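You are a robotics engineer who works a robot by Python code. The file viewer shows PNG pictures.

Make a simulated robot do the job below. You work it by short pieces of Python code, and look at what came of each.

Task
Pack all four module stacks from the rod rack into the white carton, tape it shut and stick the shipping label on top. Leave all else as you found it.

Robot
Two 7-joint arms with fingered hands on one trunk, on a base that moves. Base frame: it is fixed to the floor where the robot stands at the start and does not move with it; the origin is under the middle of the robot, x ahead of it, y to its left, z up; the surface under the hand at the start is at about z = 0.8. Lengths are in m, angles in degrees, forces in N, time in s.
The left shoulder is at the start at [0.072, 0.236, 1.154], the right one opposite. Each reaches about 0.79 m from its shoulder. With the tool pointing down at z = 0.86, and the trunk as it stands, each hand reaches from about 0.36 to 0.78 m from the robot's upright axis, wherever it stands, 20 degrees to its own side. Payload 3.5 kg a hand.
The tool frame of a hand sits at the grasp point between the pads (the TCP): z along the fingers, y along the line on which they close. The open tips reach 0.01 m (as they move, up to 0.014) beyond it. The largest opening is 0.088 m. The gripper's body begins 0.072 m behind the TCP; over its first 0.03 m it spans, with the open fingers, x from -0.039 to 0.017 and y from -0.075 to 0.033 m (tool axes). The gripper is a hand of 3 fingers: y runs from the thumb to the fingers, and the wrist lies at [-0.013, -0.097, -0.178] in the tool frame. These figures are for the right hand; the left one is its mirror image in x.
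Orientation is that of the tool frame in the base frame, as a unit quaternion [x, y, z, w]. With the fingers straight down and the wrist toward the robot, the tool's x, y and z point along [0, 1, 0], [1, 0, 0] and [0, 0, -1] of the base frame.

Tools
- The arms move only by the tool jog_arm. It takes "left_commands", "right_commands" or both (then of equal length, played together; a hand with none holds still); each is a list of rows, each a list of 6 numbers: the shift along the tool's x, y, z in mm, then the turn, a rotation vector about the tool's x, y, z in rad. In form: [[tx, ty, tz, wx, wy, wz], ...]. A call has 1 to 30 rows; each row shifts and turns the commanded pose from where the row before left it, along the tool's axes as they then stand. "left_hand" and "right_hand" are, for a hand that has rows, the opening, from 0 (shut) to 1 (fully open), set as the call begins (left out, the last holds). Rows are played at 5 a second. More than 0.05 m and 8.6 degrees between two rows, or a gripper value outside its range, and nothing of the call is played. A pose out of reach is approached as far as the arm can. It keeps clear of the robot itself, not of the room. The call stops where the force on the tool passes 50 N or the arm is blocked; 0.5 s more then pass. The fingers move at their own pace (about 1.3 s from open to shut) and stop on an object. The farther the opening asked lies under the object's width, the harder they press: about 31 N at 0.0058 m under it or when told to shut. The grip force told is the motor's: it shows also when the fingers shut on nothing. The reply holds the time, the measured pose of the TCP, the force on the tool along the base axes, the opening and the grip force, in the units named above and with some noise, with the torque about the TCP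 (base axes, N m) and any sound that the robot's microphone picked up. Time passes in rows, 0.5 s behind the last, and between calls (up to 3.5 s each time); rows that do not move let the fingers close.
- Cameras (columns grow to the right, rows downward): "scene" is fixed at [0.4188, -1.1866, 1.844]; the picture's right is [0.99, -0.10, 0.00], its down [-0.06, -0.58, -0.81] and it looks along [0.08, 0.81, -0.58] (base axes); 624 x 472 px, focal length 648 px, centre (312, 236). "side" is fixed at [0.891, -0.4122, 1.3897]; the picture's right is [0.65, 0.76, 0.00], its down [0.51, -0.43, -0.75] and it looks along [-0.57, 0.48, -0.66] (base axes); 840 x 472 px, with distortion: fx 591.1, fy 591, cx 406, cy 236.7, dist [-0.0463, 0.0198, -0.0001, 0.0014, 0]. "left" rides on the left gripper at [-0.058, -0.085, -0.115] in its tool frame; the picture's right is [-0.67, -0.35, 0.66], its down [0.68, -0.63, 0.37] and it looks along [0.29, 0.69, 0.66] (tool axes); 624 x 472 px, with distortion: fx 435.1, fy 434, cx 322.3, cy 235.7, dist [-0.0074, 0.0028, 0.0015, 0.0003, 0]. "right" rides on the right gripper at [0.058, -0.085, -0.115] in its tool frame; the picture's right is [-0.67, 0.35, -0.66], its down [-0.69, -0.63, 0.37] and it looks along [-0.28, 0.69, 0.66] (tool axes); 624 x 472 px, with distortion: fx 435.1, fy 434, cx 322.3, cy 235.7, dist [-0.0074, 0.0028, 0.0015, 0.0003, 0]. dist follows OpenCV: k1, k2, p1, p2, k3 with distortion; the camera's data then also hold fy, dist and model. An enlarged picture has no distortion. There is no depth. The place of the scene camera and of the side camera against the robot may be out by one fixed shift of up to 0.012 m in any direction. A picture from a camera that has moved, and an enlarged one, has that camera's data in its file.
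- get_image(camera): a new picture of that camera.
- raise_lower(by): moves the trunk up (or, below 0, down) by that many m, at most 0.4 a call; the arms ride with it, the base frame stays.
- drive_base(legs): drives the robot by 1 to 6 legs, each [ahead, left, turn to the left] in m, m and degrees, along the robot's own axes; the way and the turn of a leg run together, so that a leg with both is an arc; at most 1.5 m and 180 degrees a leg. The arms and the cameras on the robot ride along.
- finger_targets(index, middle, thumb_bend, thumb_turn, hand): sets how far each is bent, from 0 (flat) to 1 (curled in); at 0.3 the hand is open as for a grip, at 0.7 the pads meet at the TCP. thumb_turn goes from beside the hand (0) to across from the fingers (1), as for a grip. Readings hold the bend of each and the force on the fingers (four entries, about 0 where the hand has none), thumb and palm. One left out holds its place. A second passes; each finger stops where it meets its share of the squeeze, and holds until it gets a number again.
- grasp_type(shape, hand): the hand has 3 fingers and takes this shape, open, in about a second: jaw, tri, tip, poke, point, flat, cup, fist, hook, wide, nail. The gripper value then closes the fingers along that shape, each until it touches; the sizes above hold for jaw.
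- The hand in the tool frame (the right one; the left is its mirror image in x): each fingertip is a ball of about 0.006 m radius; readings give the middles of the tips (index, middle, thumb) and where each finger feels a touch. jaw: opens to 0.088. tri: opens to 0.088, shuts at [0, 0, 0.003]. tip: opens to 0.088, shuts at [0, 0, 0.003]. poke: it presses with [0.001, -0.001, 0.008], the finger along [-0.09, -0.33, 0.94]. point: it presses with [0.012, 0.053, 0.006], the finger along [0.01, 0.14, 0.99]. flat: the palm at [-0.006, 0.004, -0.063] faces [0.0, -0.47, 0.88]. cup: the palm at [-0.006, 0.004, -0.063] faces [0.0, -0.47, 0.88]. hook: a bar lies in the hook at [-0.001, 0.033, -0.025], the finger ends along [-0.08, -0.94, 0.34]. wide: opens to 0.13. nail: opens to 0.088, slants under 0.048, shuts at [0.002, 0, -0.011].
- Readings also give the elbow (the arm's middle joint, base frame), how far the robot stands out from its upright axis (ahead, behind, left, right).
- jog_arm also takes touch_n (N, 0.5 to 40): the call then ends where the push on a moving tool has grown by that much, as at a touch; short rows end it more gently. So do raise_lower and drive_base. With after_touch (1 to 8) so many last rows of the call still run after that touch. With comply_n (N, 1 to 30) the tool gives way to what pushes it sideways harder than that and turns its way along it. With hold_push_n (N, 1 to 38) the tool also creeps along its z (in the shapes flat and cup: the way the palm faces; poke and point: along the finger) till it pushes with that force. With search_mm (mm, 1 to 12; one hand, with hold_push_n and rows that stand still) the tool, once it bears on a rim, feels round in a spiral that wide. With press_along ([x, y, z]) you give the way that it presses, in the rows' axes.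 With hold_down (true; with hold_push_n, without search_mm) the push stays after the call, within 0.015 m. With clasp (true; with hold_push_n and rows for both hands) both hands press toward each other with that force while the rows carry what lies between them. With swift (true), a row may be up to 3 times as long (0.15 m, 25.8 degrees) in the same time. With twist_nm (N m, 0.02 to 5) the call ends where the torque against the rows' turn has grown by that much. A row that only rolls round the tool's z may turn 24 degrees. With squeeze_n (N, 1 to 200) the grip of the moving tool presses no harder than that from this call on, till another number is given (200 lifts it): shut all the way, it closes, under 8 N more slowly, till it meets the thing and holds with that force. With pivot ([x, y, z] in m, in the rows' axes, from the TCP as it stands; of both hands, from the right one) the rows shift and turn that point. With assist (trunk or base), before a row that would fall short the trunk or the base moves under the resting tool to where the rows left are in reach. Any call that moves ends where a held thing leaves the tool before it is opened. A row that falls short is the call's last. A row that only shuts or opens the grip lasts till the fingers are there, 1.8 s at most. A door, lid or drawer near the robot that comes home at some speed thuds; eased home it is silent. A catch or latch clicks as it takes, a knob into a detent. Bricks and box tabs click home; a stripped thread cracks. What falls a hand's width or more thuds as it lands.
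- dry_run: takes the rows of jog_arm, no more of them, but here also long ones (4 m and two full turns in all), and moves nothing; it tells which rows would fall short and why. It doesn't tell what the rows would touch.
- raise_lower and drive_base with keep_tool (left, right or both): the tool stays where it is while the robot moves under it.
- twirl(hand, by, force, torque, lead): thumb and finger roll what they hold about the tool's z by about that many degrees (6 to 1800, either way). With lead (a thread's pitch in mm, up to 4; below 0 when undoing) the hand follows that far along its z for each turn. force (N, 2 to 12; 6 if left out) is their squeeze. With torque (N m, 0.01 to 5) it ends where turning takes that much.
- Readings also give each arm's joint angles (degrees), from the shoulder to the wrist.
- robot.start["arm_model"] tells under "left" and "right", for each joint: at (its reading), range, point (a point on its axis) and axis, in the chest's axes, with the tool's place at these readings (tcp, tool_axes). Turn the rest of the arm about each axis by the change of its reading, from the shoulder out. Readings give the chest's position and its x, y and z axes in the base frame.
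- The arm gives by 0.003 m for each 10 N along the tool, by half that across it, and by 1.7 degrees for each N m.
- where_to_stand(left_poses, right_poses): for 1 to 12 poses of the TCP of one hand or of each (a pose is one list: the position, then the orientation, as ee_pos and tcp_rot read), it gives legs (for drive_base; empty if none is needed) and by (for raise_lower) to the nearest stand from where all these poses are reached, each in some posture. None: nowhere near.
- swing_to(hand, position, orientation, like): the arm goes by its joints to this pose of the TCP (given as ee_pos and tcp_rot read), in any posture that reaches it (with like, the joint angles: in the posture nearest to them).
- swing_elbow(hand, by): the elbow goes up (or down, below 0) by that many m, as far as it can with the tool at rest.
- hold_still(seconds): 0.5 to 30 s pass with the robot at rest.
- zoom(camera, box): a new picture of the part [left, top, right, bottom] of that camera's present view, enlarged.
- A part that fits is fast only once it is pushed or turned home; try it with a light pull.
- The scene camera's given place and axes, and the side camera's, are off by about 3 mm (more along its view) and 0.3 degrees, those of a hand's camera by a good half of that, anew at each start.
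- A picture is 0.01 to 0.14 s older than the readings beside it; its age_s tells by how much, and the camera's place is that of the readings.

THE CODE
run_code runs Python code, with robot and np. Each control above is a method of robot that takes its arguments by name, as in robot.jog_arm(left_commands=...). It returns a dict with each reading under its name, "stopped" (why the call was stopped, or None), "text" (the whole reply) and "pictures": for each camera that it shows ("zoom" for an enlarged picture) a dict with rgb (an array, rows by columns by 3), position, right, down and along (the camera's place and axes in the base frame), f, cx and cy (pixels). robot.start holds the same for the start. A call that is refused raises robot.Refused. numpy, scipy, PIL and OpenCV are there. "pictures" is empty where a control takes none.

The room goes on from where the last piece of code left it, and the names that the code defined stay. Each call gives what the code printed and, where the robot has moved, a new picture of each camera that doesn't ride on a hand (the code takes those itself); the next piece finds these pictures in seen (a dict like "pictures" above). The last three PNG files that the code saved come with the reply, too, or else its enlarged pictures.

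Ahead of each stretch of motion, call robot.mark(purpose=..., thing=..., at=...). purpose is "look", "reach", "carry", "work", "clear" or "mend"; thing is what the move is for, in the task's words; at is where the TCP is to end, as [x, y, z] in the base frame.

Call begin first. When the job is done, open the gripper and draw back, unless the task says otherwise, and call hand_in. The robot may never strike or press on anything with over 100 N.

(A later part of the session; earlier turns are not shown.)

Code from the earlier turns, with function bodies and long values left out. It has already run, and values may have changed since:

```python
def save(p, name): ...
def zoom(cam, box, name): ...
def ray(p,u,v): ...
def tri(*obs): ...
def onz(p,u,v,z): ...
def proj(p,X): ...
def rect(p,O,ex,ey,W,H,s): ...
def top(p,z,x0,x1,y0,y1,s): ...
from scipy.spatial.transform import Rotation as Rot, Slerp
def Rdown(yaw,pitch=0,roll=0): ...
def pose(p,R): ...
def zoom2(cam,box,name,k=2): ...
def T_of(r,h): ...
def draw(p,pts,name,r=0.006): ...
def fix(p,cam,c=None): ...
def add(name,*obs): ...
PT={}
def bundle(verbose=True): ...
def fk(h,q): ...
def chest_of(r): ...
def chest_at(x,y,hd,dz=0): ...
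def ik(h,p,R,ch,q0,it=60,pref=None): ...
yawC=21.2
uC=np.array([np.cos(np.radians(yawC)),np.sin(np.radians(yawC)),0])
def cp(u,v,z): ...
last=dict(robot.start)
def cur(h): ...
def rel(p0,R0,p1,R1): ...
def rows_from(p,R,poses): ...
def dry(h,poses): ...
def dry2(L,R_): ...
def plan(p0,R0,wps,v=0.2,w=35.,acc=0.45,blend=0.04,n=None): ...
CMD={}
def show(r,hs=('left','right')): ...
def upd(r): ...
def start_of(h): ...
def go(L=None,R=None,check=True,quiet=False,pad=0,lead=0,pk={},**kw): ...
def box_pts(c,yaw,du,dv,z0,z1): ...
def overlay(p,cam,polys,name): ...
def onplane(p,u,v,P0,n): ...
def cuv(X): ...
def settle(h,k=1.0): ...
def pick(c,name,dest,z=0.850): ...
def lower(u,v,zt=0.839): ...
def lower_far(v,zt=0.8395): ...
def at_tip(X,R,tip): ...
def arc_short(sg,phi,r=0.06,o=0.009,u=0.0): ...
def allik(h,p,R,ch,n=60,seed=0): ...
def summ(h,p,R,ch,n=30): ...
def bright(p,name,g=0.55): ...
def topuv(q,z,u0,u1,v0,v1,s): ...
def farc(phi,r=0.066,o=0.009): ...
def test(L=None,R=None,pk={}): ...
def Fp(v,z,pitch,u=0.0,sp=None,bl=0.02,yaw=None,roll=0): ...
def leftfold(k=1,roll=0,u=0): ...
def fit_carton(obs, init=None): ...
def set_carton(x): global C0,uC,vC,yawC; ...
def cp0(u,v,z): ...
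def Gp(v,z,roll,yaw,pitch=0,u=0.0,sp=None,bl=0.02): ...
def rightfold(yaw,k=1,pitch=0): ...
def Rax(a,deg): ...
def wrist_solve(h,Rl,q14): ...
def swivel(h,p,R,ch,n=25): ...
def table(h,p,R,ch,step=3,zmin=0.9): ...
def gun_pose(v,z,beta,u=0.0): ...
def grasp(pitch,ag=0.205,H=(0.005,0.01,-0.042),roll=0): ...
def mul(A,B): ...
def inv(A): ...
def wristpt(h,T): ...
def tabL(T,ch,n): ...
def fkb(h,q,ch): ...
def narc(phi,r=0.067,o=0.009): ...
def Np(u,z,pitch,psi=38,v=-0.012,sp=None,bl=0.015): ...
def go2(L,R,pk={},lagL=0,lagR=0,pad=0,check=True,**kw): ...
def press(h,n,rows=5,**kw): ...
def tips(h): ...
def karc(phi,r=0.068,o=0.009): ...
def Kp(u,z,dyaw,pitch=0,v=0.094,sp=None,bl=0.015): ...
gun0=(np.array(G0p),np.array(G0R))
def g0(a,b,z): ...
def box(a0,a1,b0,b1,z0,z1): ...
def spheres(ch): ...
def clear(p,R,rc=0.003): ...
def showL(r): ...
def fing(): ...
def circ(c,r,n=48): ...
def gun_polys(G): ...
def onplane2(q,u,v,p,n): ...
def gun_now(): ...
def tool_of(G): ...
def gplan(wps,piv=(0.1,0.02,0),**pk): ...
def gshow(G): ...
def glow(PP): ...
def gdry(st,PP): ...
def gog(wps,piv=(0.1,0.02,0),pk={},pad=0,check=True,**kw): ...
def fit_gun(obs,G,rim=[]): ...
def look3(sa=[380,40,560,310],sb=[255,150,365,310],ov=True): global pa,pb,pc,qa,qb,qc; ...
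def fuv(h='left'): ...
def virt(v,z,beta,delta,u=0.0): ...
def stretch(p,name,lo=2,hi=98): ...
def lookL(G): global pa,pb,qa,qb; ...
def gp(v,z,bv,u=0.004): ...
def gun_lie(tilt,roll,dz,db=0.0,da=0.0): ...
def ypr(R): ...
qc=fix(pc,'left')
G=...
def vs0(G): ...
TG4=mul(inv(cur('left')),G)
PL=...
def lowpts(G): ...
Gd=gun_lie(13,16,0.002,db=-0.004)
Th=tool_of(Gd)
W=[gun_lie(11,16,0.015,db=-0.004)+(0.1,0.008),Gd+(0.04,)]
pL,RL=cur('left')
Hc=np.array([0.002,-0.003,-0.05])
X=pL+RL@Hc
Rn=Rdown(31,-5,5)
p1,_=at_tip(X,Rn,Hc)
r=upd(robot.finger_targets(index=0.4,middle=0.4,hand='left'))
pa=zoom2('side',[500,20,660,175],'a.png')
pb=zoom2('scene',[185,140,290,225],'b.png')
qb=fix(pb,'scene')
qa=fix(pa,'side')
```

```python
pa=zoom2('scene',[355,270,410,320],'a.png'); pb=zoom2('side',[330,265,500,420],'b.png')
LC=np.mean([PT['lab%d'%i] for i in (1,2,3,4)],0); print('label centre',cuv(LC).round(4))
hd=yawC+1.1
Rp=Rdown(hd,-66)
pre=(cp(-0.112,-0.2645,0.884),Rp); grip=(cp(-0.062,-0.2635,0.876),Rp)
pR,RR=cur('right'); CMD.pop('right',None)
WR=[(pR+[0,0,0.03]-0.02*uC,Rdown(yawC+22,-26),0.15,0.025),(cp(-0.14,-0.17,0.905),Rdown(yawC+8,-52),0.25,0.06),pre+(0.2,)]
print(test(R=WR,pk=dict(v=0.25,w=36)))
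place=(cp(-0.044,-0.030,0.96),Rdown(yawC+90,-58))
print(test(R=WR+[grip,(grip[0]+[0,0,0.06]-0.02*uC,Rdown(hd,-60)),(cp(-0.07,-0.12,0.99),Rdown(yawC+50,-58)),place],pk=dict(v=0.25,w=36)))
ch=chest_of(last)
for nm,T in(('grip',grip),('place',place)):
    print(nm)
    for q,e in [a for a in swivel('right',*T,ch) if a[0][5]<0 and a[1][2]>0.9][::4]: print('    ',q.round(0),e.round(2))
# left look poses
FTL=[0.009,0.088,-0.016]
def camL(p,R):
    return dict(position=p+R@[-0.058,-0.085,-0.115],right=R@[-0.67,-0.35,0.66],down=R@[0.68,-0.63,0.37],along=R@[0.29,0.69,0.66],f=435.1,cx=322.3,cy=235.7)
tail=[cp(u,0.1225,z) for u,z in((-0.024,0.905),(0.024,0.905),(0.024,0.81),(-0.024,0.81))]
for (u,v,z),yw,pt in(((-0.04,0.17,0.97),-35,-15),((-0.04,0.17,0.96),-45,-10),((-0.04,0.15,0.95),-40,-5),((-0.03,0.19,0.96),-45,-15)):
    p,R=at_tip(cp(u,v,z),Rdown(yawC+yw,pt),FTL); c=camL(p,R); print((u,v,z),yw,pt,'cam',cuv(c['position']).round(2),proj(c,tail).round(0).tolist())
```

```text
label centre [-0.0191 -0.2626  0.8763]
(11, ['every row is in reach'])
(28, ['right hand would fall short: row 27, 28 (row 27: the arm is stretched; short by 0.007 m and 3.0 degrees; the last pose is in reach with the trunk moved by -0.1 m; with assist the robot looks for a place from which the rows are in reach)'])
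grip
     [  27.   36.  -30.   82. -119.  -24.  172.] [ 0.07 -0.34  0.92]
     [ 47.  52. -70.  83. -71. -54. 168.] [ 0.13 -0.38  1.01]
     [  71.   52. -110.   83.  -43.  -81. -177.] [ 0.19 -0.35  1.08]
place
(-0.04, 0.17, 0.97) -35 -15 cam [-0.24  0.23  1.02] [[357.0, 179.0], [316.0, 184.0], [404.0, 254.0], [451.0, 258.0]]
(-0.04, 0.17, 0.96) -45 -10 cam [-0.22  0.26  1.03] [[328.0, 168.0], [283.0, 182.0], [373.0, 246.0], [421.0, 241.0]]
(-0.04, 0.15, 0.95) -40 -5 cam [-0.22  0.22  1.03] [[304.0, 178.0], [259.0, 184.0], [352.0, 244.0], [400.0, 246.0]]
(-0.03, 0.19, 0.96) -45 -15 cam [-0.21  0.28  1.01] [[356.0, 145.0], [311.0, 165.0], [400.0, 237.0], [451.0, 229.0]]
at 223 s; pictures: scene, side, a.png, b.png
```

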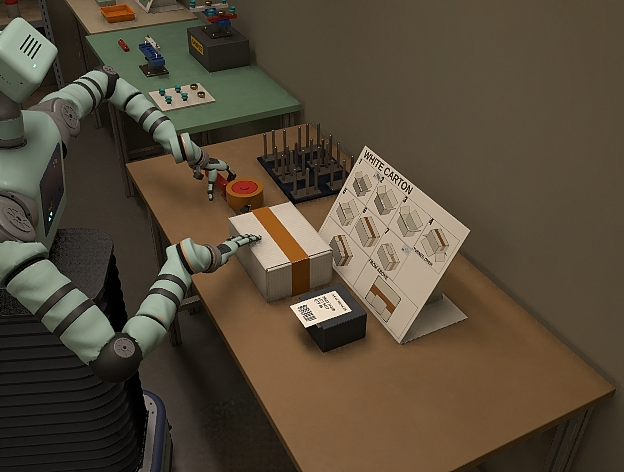

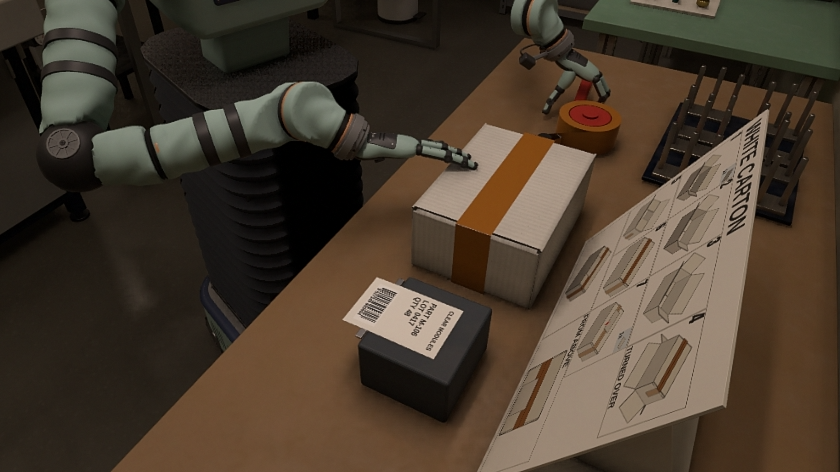

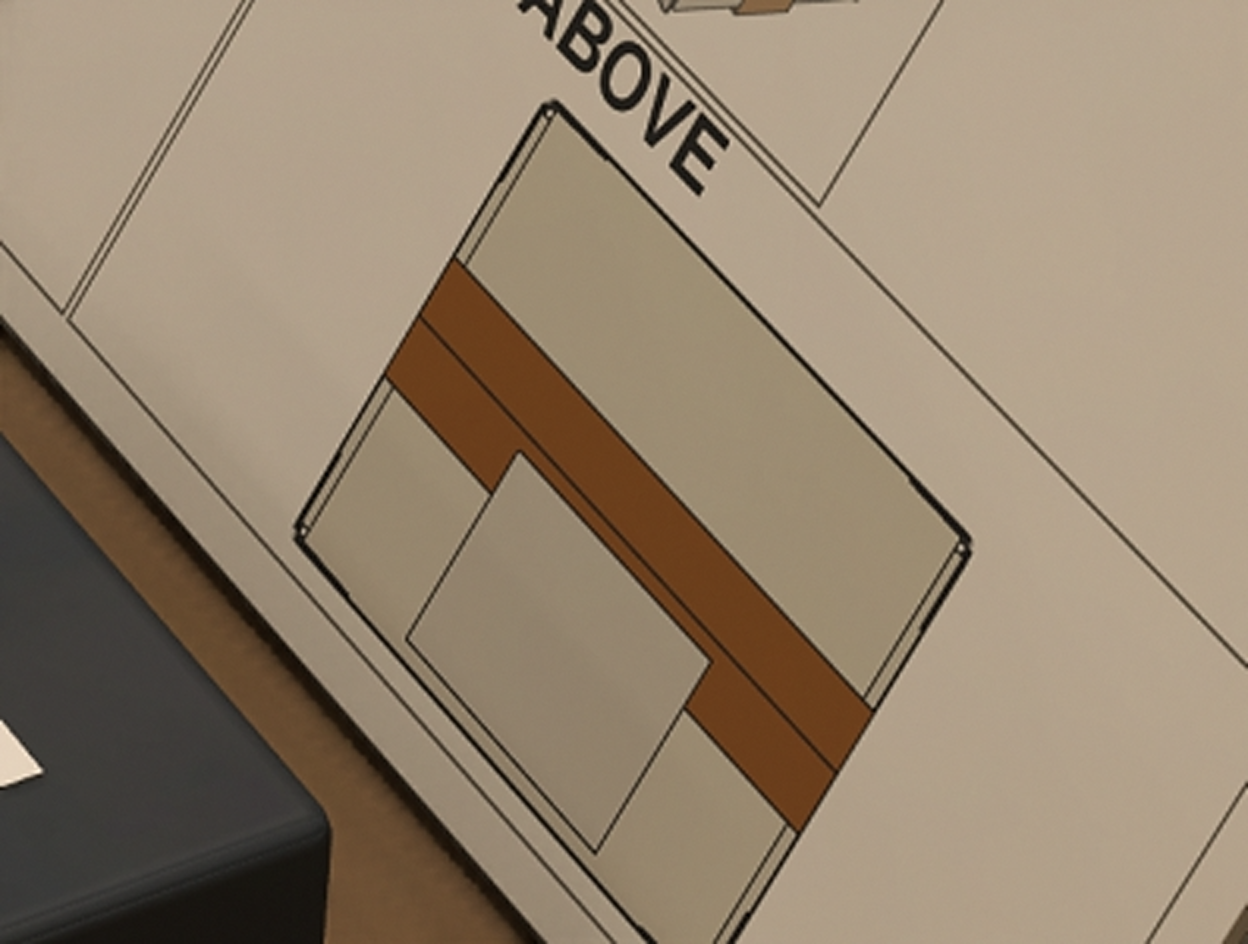

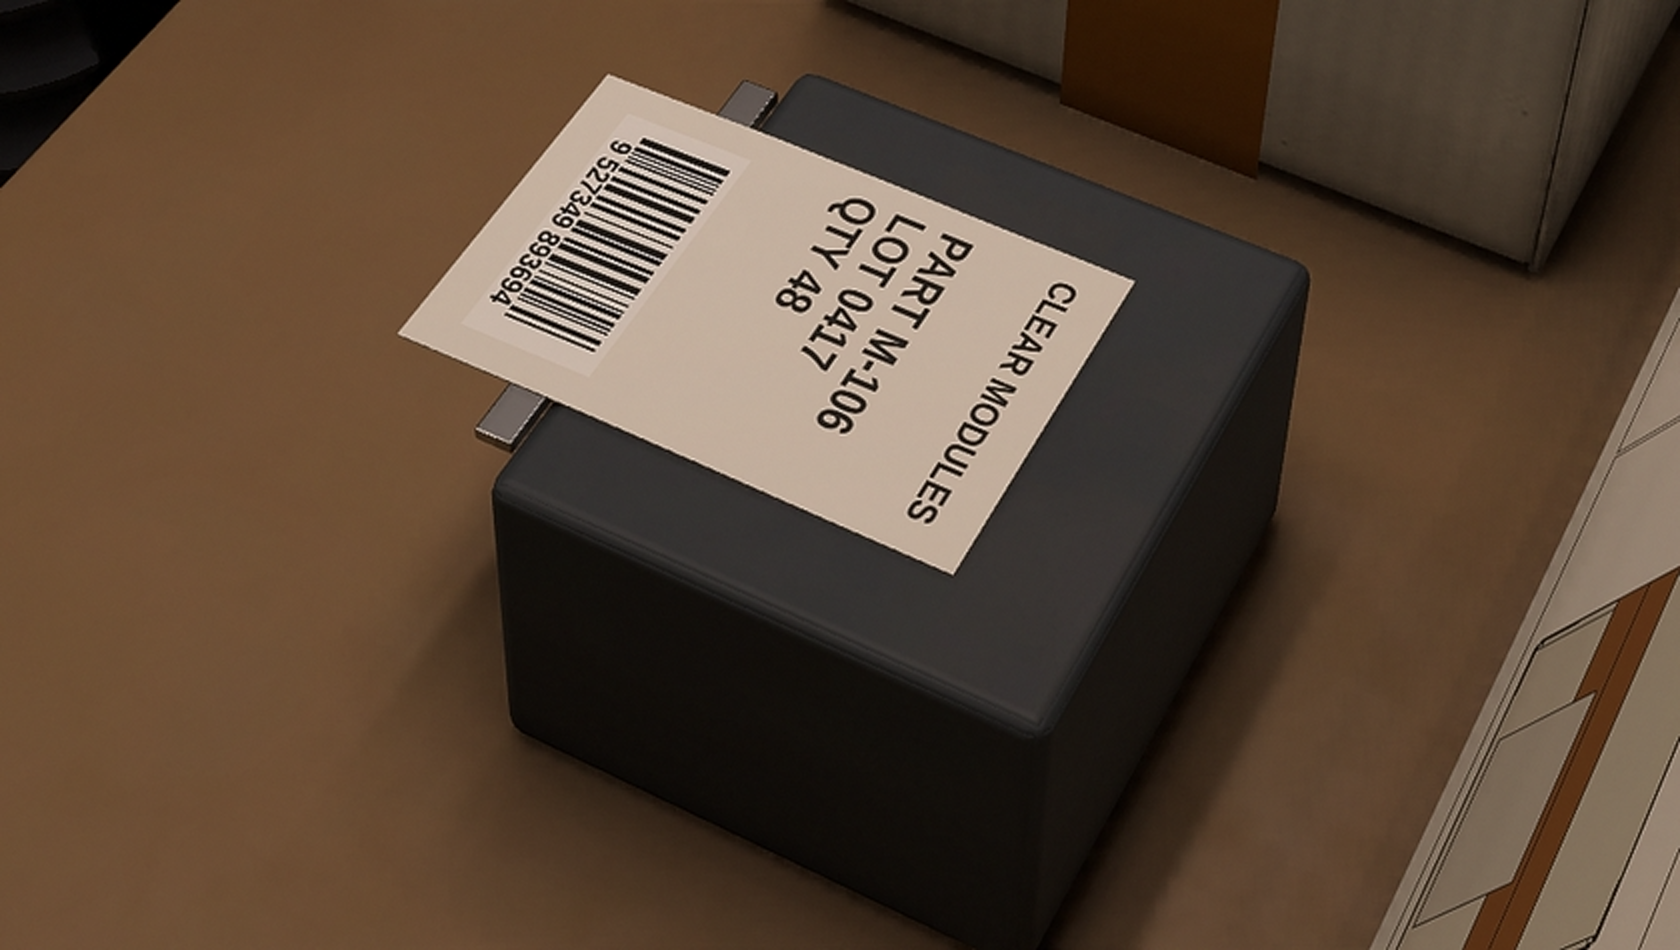

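```python
import inspect
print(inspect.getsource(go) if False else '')
show(last)
print(cur('left'), cur('right'))
print(WR)
print(pre, grip, place)
p=zoom2('side',[0,0,840,472],'s_all.png')
p=zoom2('scene',[170,140,460,360],'sc.png')
p=zoom2('side',[300,240,530,430],'lab.png')
```

```text
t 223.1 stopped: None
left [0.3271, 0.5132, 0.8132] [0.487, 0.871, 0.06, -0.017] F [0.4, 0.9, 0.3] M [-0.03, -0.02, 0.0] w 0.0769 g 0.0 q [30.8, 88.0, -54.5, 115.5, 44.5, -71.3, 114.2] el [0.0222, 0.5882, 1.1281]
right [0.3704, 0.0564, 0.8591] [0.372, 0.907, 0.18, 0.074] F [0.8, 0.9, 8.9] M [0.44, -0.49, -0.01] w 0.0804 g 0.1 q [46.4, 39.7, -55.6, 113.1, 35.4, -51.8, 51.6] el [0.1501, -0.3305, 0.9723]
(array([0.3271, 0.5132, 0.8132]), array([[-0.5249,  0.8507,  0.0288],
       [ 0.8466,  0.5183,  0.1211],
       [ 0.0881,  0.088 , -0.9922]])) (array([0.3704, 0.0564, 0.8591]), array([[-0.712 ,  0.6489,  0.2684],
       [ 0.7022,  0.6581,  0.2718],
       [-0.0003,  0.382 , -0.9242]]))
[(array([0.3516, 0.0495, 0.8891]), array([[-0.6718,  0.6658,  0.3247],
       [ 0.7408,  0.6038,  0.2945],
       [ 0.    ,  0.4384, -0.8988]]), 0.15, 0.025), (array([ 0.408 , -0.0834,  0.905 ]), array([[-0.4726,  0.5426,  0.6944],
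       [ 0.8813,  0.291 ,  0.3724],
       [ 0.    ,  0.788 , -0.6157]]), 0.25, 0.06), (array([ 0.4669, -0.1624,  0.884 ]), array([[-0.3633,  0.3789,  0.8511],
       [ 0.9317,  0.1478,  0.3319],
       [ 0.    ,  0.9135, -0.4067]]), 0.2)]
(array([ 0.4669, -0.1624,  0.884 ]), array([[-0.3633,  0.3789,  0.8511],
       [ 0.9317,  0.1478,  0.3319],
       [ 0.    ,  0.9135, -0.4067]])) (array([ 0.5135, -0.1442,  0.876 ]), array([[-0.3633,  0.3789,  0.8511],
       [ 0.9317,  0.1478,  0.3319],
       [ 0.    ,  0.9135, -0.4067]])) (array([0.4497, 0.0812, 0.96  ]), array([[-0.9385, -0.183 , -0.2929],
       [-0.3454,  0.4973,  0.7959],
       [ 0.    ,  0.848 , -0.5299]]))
at 223 s; pictures: s_all.png, sc.png, lab.png
```

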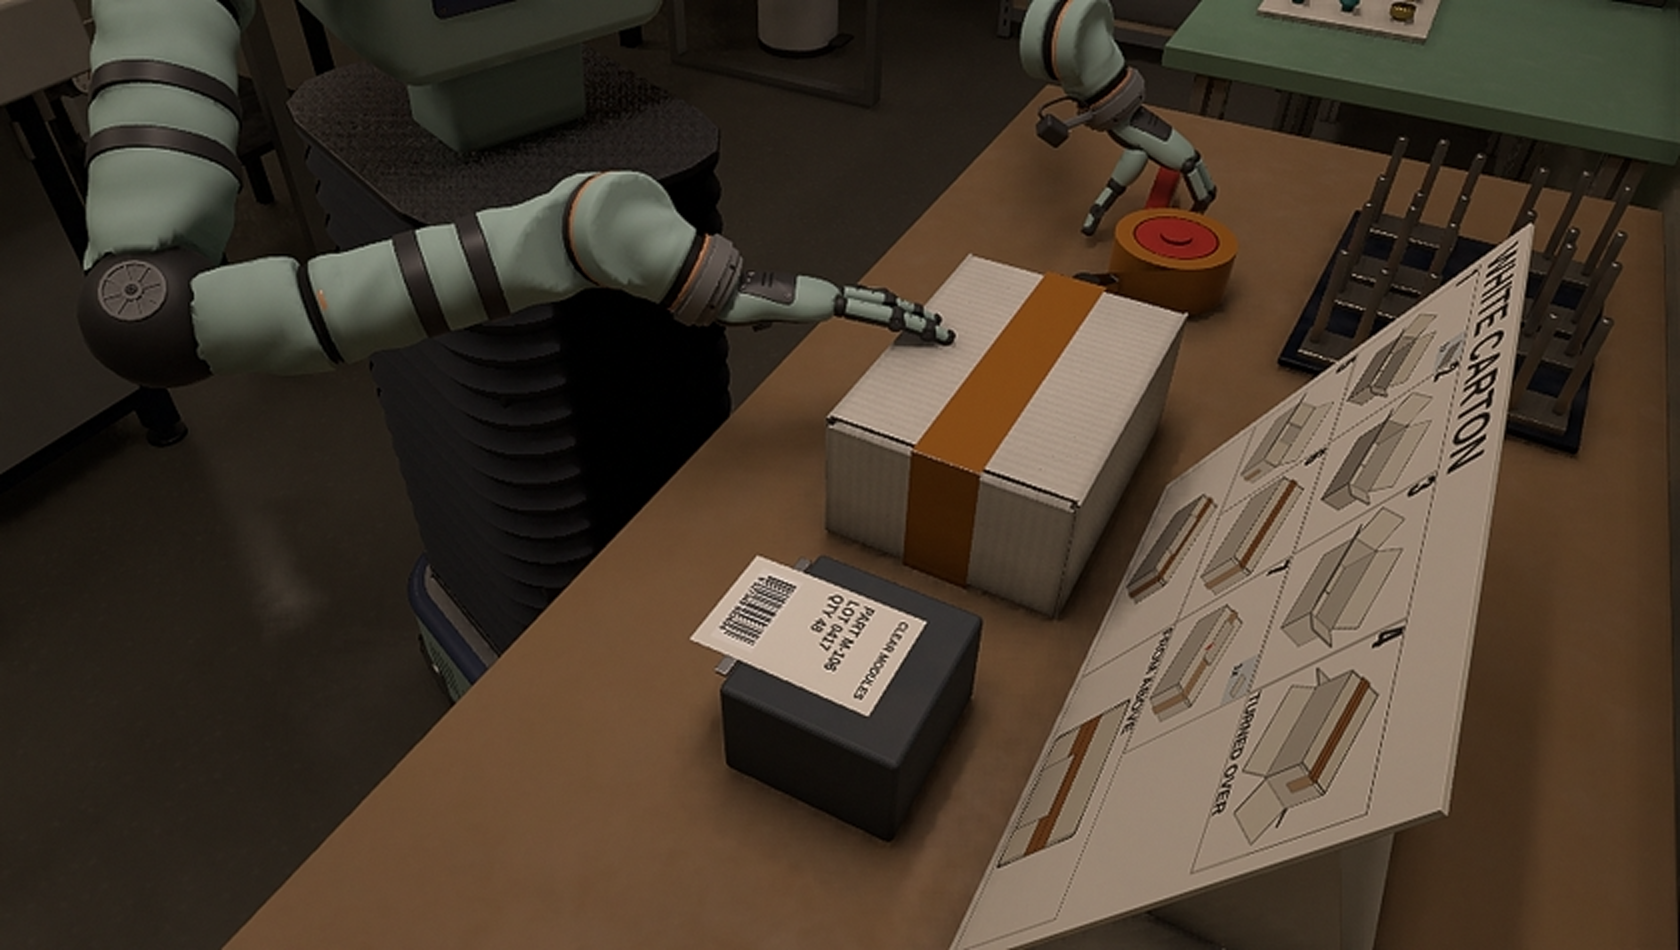

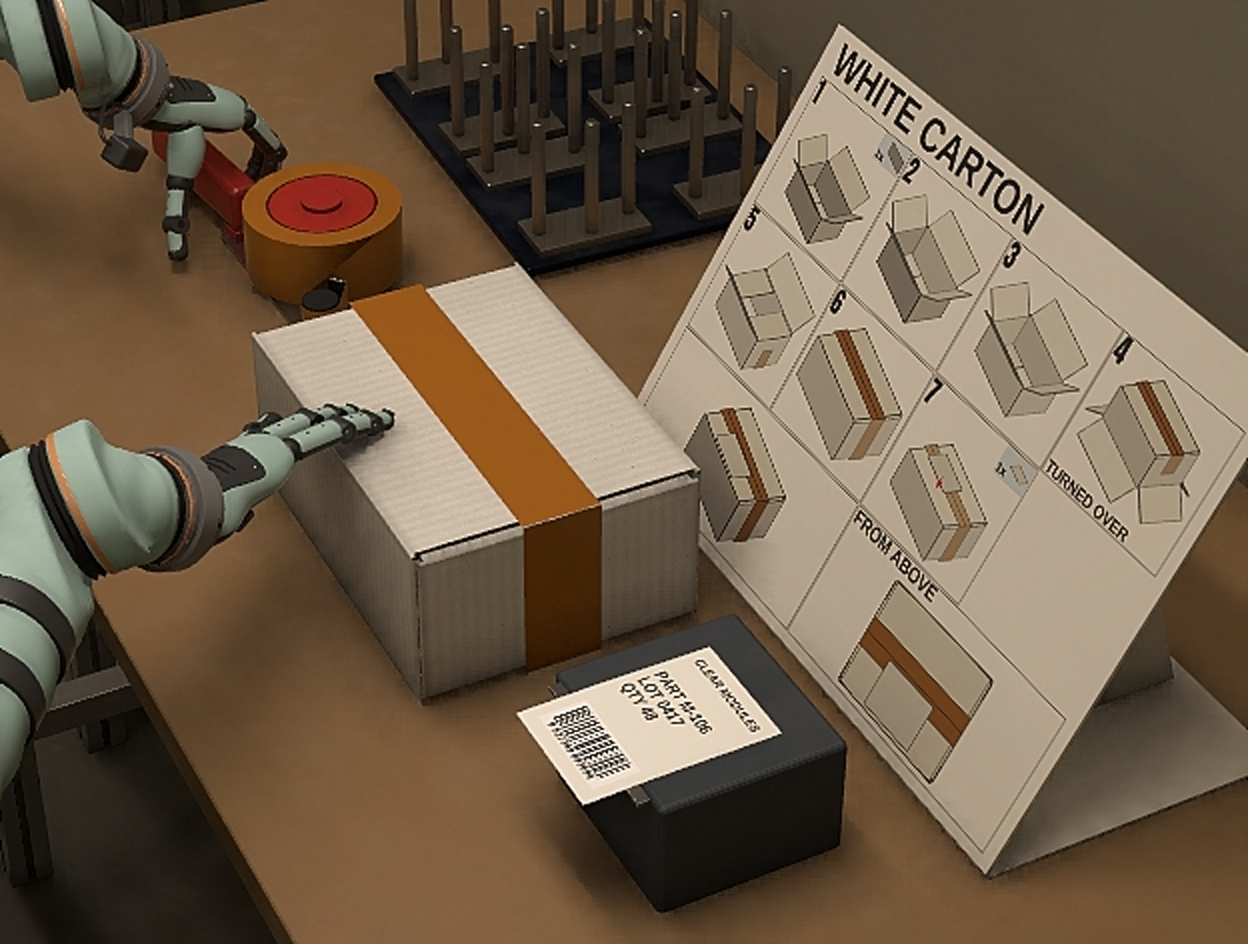

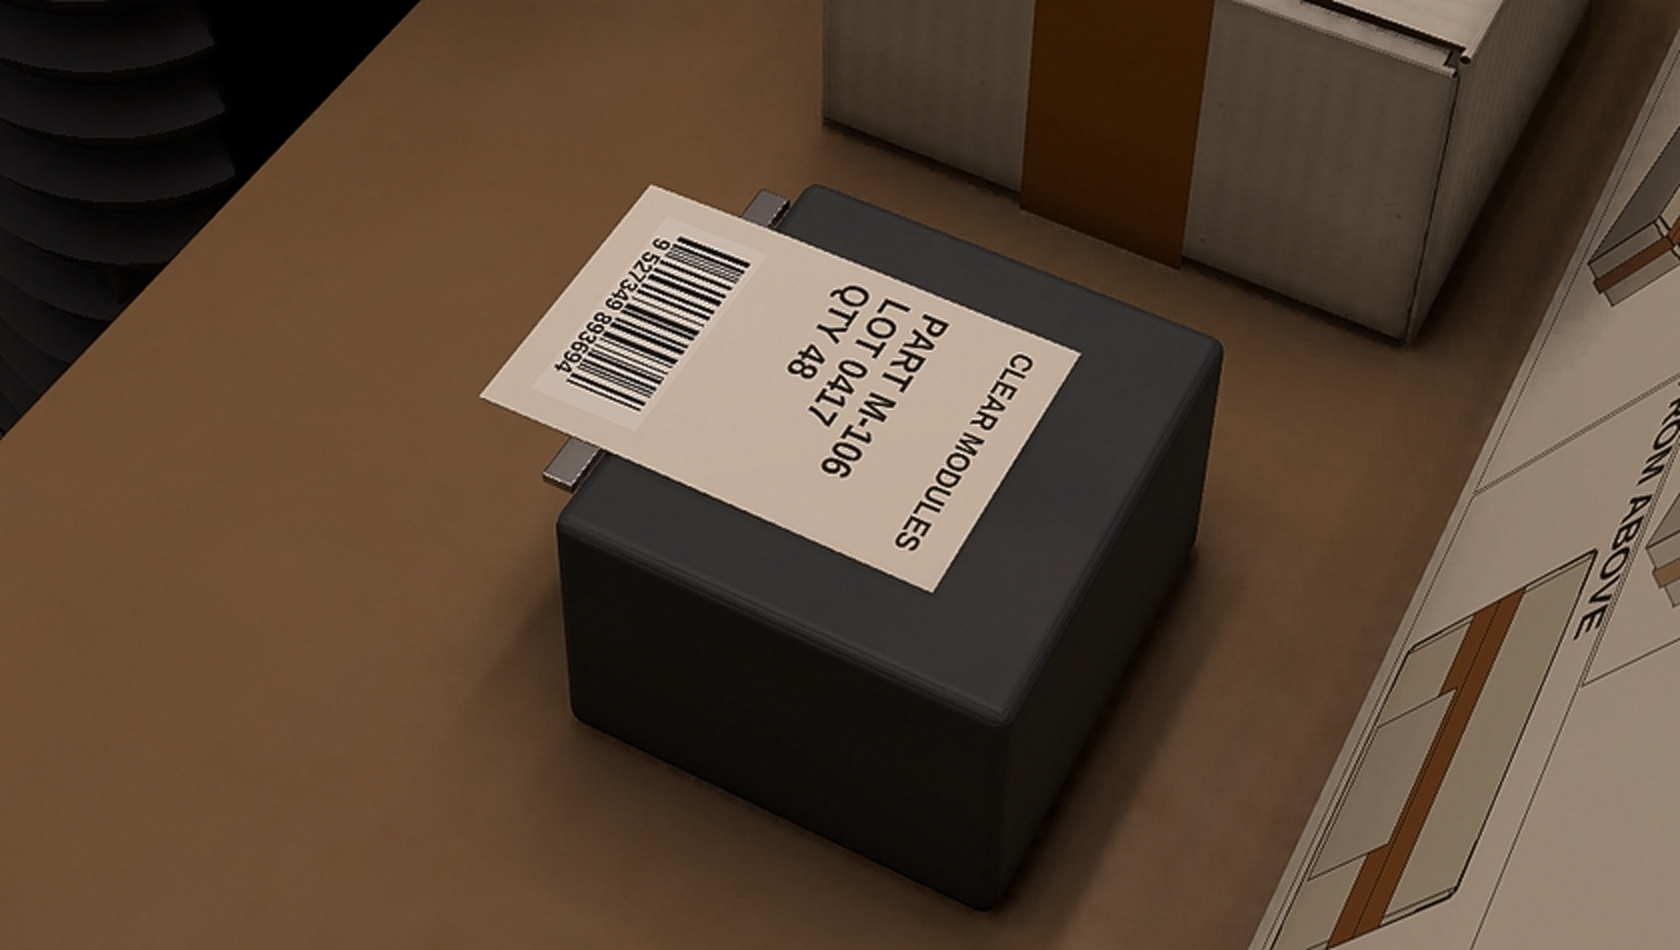

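```python
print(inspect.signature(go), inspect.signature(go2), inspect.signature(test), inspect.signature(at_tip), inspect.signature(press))
pL,RL=cur('left')
print('left uvz',cuv(pL), 'CMD', {k:(np.round(v[0],4)) for k,v in CMD.items()})
waitL=at_tip(cp(-0.04,0.17,0.96),Rdown(yawC-45,-10),FTL)
print(waitL, cuv(waitL[0]))
WL=[(pL+np.array([0,0,0.085]),RL,0.2,0.03),(waitL[0],waitL[1],0.22)]
print(test(L=WL,pk=dict(v=0.25,w=36)))
p=zoom2('scene',[365,240,440,335],'board.png')
```

```text
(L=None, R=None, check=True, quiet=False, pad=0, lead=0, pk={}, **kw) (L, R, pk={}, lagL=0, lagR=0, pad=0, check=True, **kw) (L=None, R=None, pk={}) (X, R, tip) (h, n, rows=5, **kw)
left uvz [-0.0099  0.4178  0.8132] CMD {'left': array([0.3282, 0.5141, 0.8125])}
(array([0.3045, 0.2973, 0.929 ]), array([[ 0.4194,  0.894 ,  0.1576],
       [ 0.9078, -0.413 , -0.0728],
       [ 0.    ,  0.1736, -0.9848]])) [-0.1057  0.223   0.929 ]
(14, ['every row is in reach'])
at 223 s; pictures: scene, side, board.png
```

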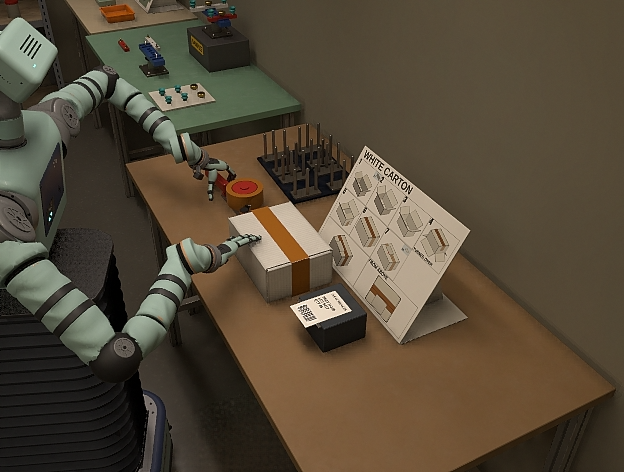

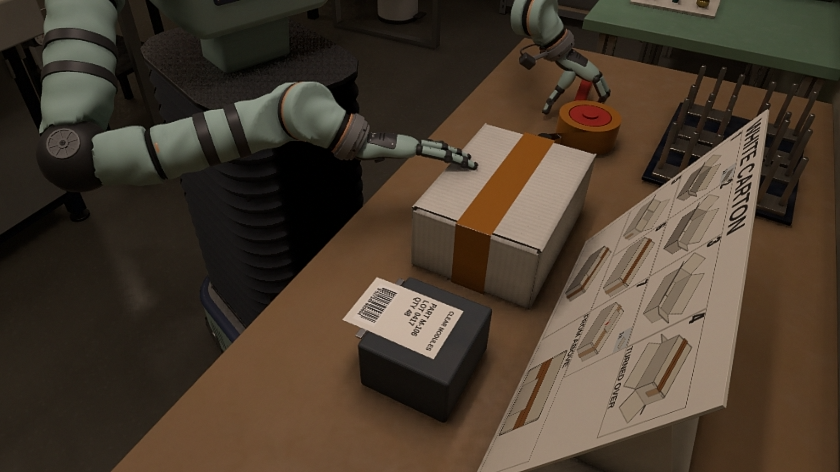

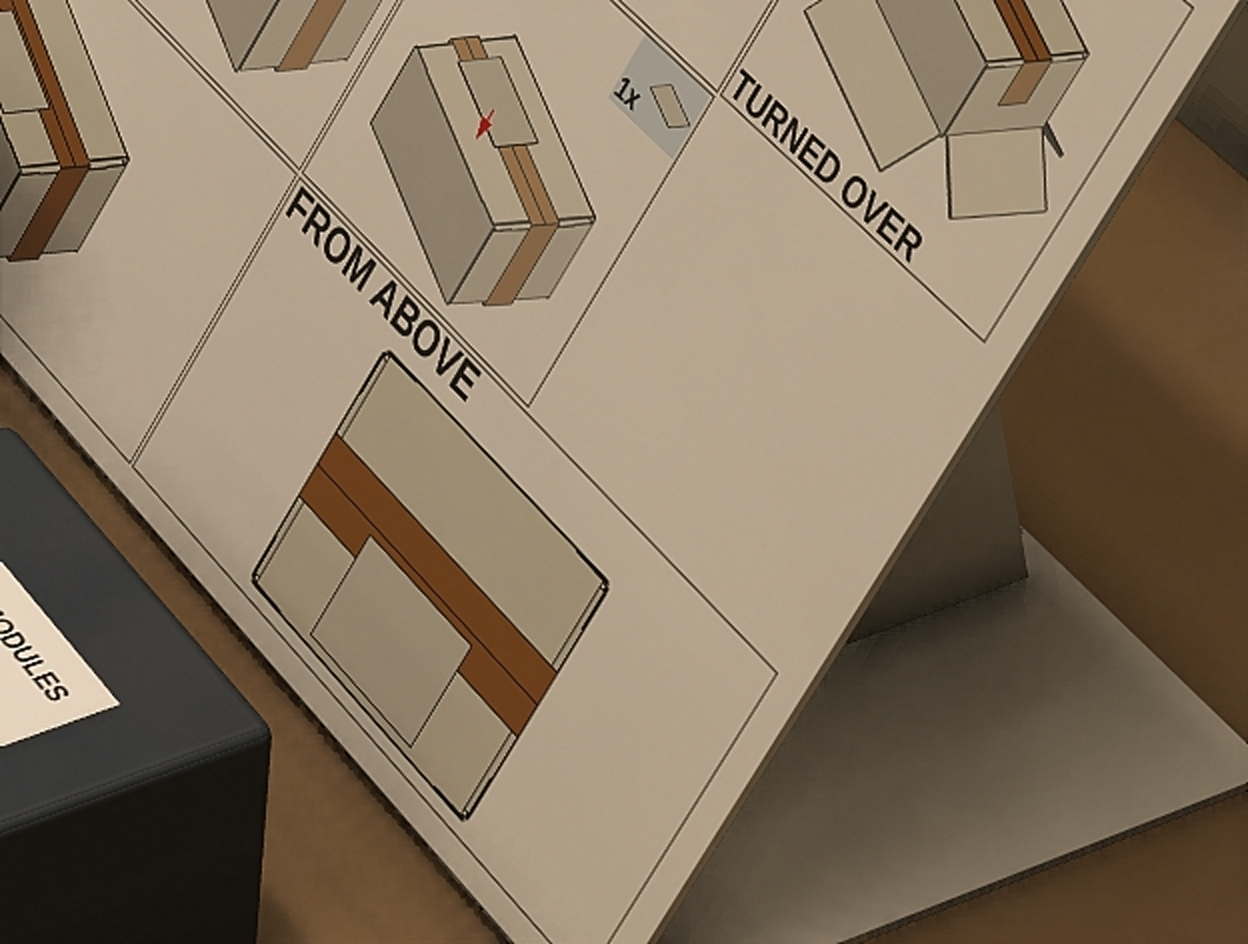

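```python
robot.mark(purpose='reach',thing='shipping label',at=[float(x) for x in grip[0]])
r=go2(WL,WR,pk=dict(v=0.25,w=36))
show(last)
r=robot.grasp_type(shape='jaw',hand='right'); upd(r); show(r)
p=zoom2('left',[0,0,624,472],'L.png')
p=zoom2('right',[0,0,624,472],'R.png')
p=zoom2('side',[230,200,530,430],'lab.png')
```

```text
t 226.6 stopped: None
left [0.3054, 0.2962, 0.929] [0.838, 0.539, 0.048, 0.076] F [0.9, -0.5, -0.9] M [-0.04, 0.02, -0.01] w 0.0926 g 0.0 q [42.5, 93.2, -51.2, 140.2, 49.9, -47.9, 73.2] el [0.0348, 0.5853, 1.1715]
right [0.4661, -0.1631, 0.8807] [0.476, 0.697, 0.44, 0.306] F [-0.2, -0.7, -0.3] M [0.0, 0.01, -0.03] w 0.0 g 0.0 q [12.0, 24.6, -8.7, 94.8, -23.6, 12.2, 42.8] el [-0.0027, -0.3041, 0.8745]
  | ["left joints allow a turn about the tool's z of: [10.0, -20.0]", "right joints allow a turn about the tool's z of: [50.0, -220.0]"]
t 226.6 stopped: None
left [0.3054, 0.2962, 0.929] [0.838, 0.539, 0.048, 0.076] F [0.9, -0.5, -0.9] M [-0.04, 0.02, -0.01] w 0.0926 g 0.0 q [42.5, 93.2, -51.2, 140.2, 49.9, -47.9, 73.2] el [0.0348, 0.5853, 1.1715]
right [0.4661, -0.1631, 0.8807] [0.476, 0.697, 0.44, 0.306] F [-0.2, -0.7, -0.3] M [0.0, 0.01, -0.03] w 0.0 g 0.0 q [12.0, 24.6, -8.7, 94.8, -23.6, 12.2, 42.8] el [-0.0027, -0.3041, 0.8745]
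  | ["left joints allow a turn about the tool's z of: [10.0, -20.0]", "right joints allow a turn about the tool's z of: [50.0, -220.0]"]
t 227.5 stopped: None
left [0.3055, 0.2964, 0.9289] [0.838, 0.539, 0.047, 0.075] F [0.7, -1.2, 0.1] M [-0.01, -0.02, 0.03] w 0.0929 g 0.0 q [42.5, 93.2, -51.1, 140.2, 49.9, -47.9, 73.2] el [0.0348, 0.5853, 1.1715]
right [0.4663, -0.1631, 0.8807] [0.476, 0.697, 0.44, 0.306] F [-0.4, 0.0, -0.1] M [0.02, -0.01, -0.01] w 0.0832 g 0.0 q [12.0, 24.6, -8.7, 94.8, -23.6, 12.2, 42.8] el [-0.0027, -0.3041, 0.8745]
at 228 s; pictures: scene, side, L.png, R.png, lab.png
```

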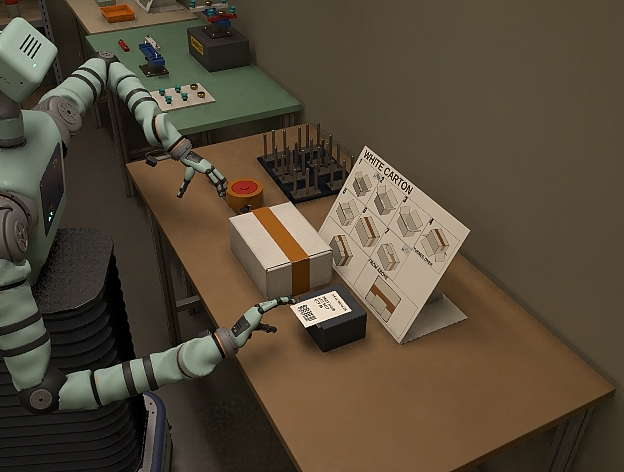

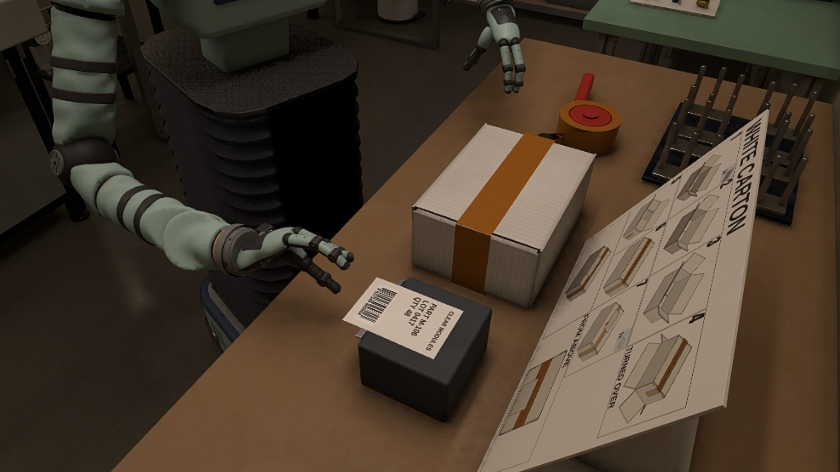

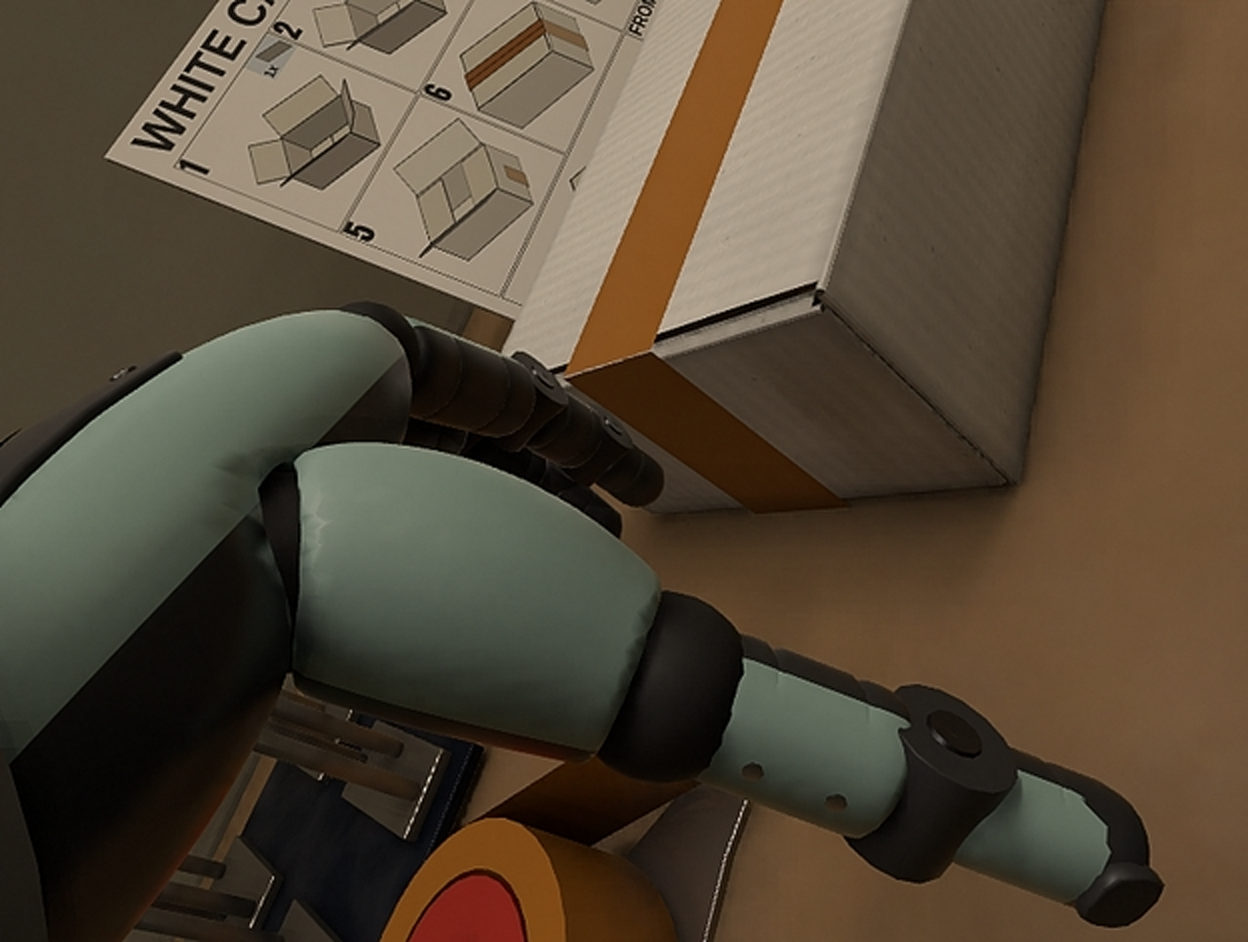

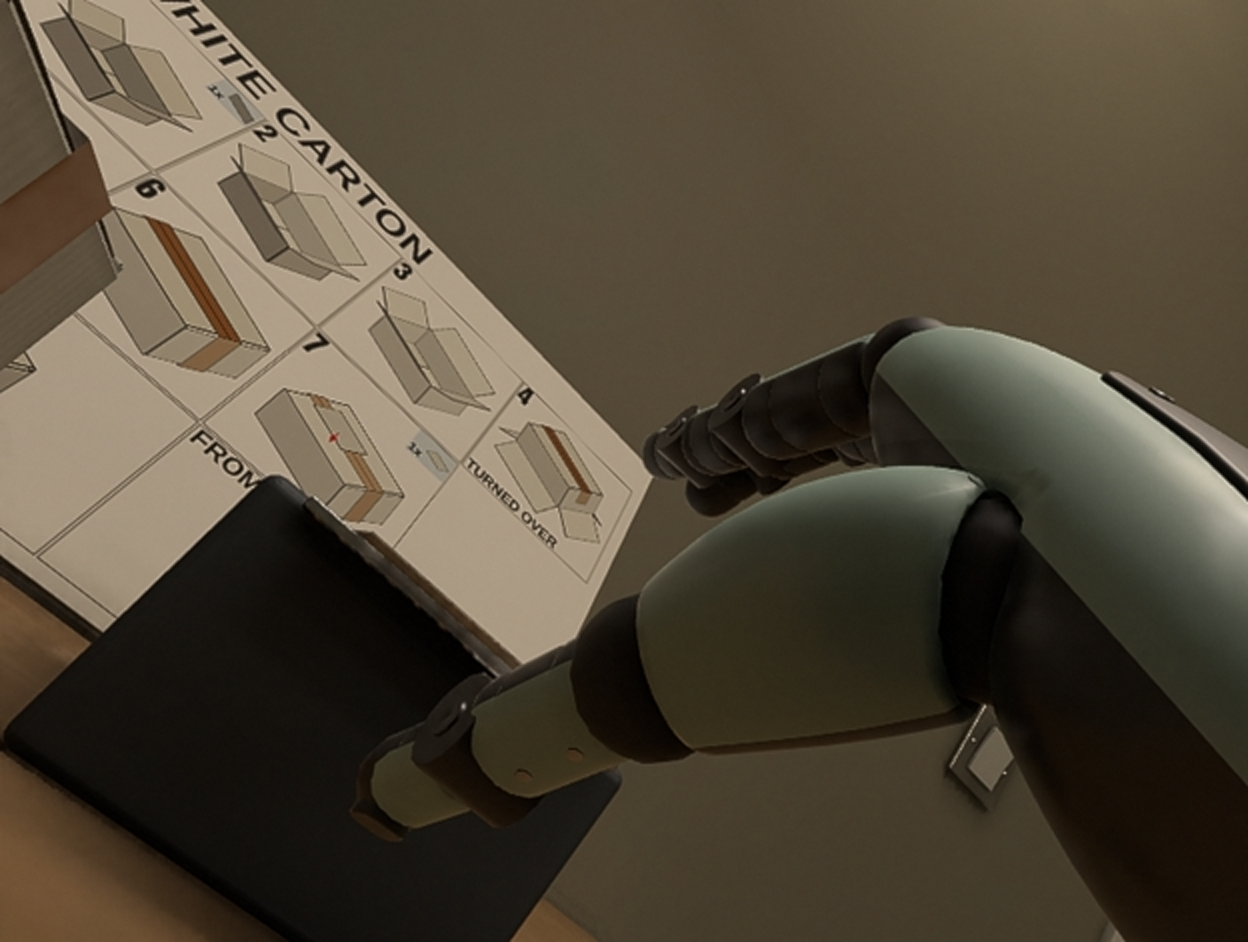

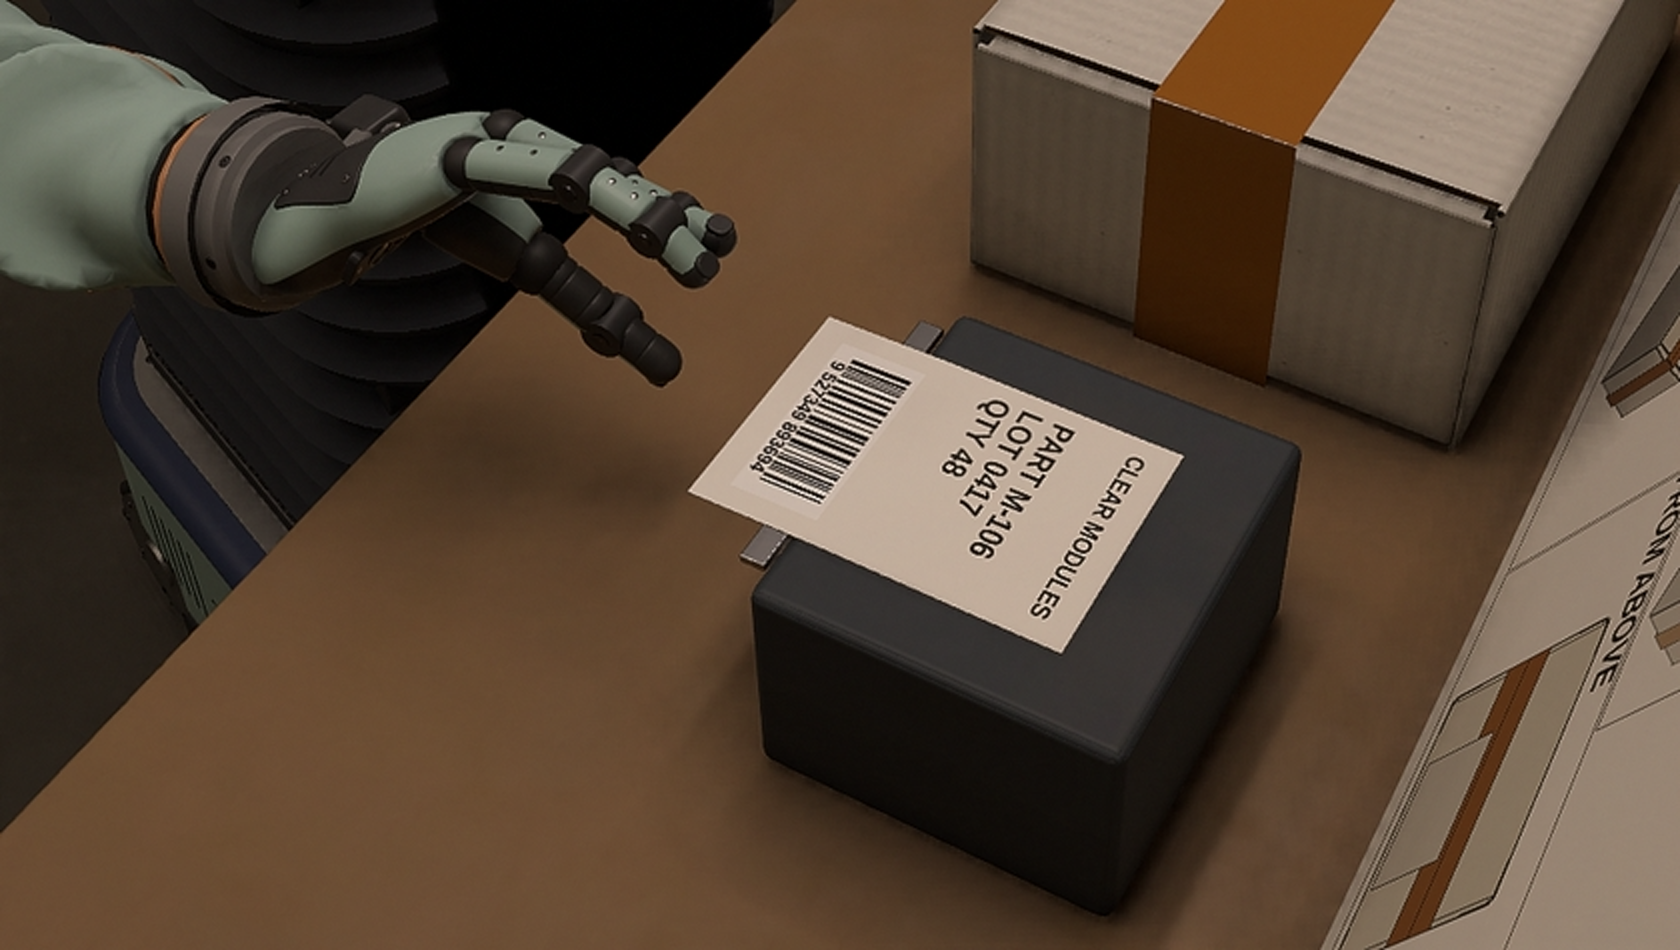

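```python
p=zoom2('left',[260,140,460,290],'L.png'); bright(p,'L.png')
pr=zoom2('right',[110,215,290,355],'R.png'); bright(pr,'R.png')
p=zoom2('right',[0,20,160,200],'R2.png'); bright(p,'R2.png')
print(tips('right'), [cuv(x) for x in tips('right')])
print(cuv(cur('right')[0]), ypr(cur('right')[1]))
for k in ['lab1','lab2','lab3','lab4']:
    print(k, cuv(PT[k]), proj(pr,PT[k]) if True else None)
print(pr['rgb'].shape)
```

```text
[[-0.0896 -0.2591  0.923 ]
 [-0.088  -0.2729  0.9267]
 [-0.1289 -0.2577  0.8405]] [array([-0.6676, -0.1631,  0.923 ]), array([-0.6709, -0.1766,  0.9267]), array([-0.704 , -0.1482,  0.8405])]
[-0.1128 -0.265   0.8807] [ 22.  -64.8  -1. ]
lab1 [-0.0765 -0.2257  0.8762] [[561.601  291.7352]]
lab2 [-0.0753 -0.3016  0.8762] [[1415.2243 1064.8615]]
lab3 [ 0.0386 -0.2994  0.8764] [[924.7218 809.8635]]
lab4 [ 0.0369 -0.2236  0.8763] [[348.6602 304.3553]]
(942, 1248, 3)
at 228 s; pictures: L.png, R.png, R2.png
```

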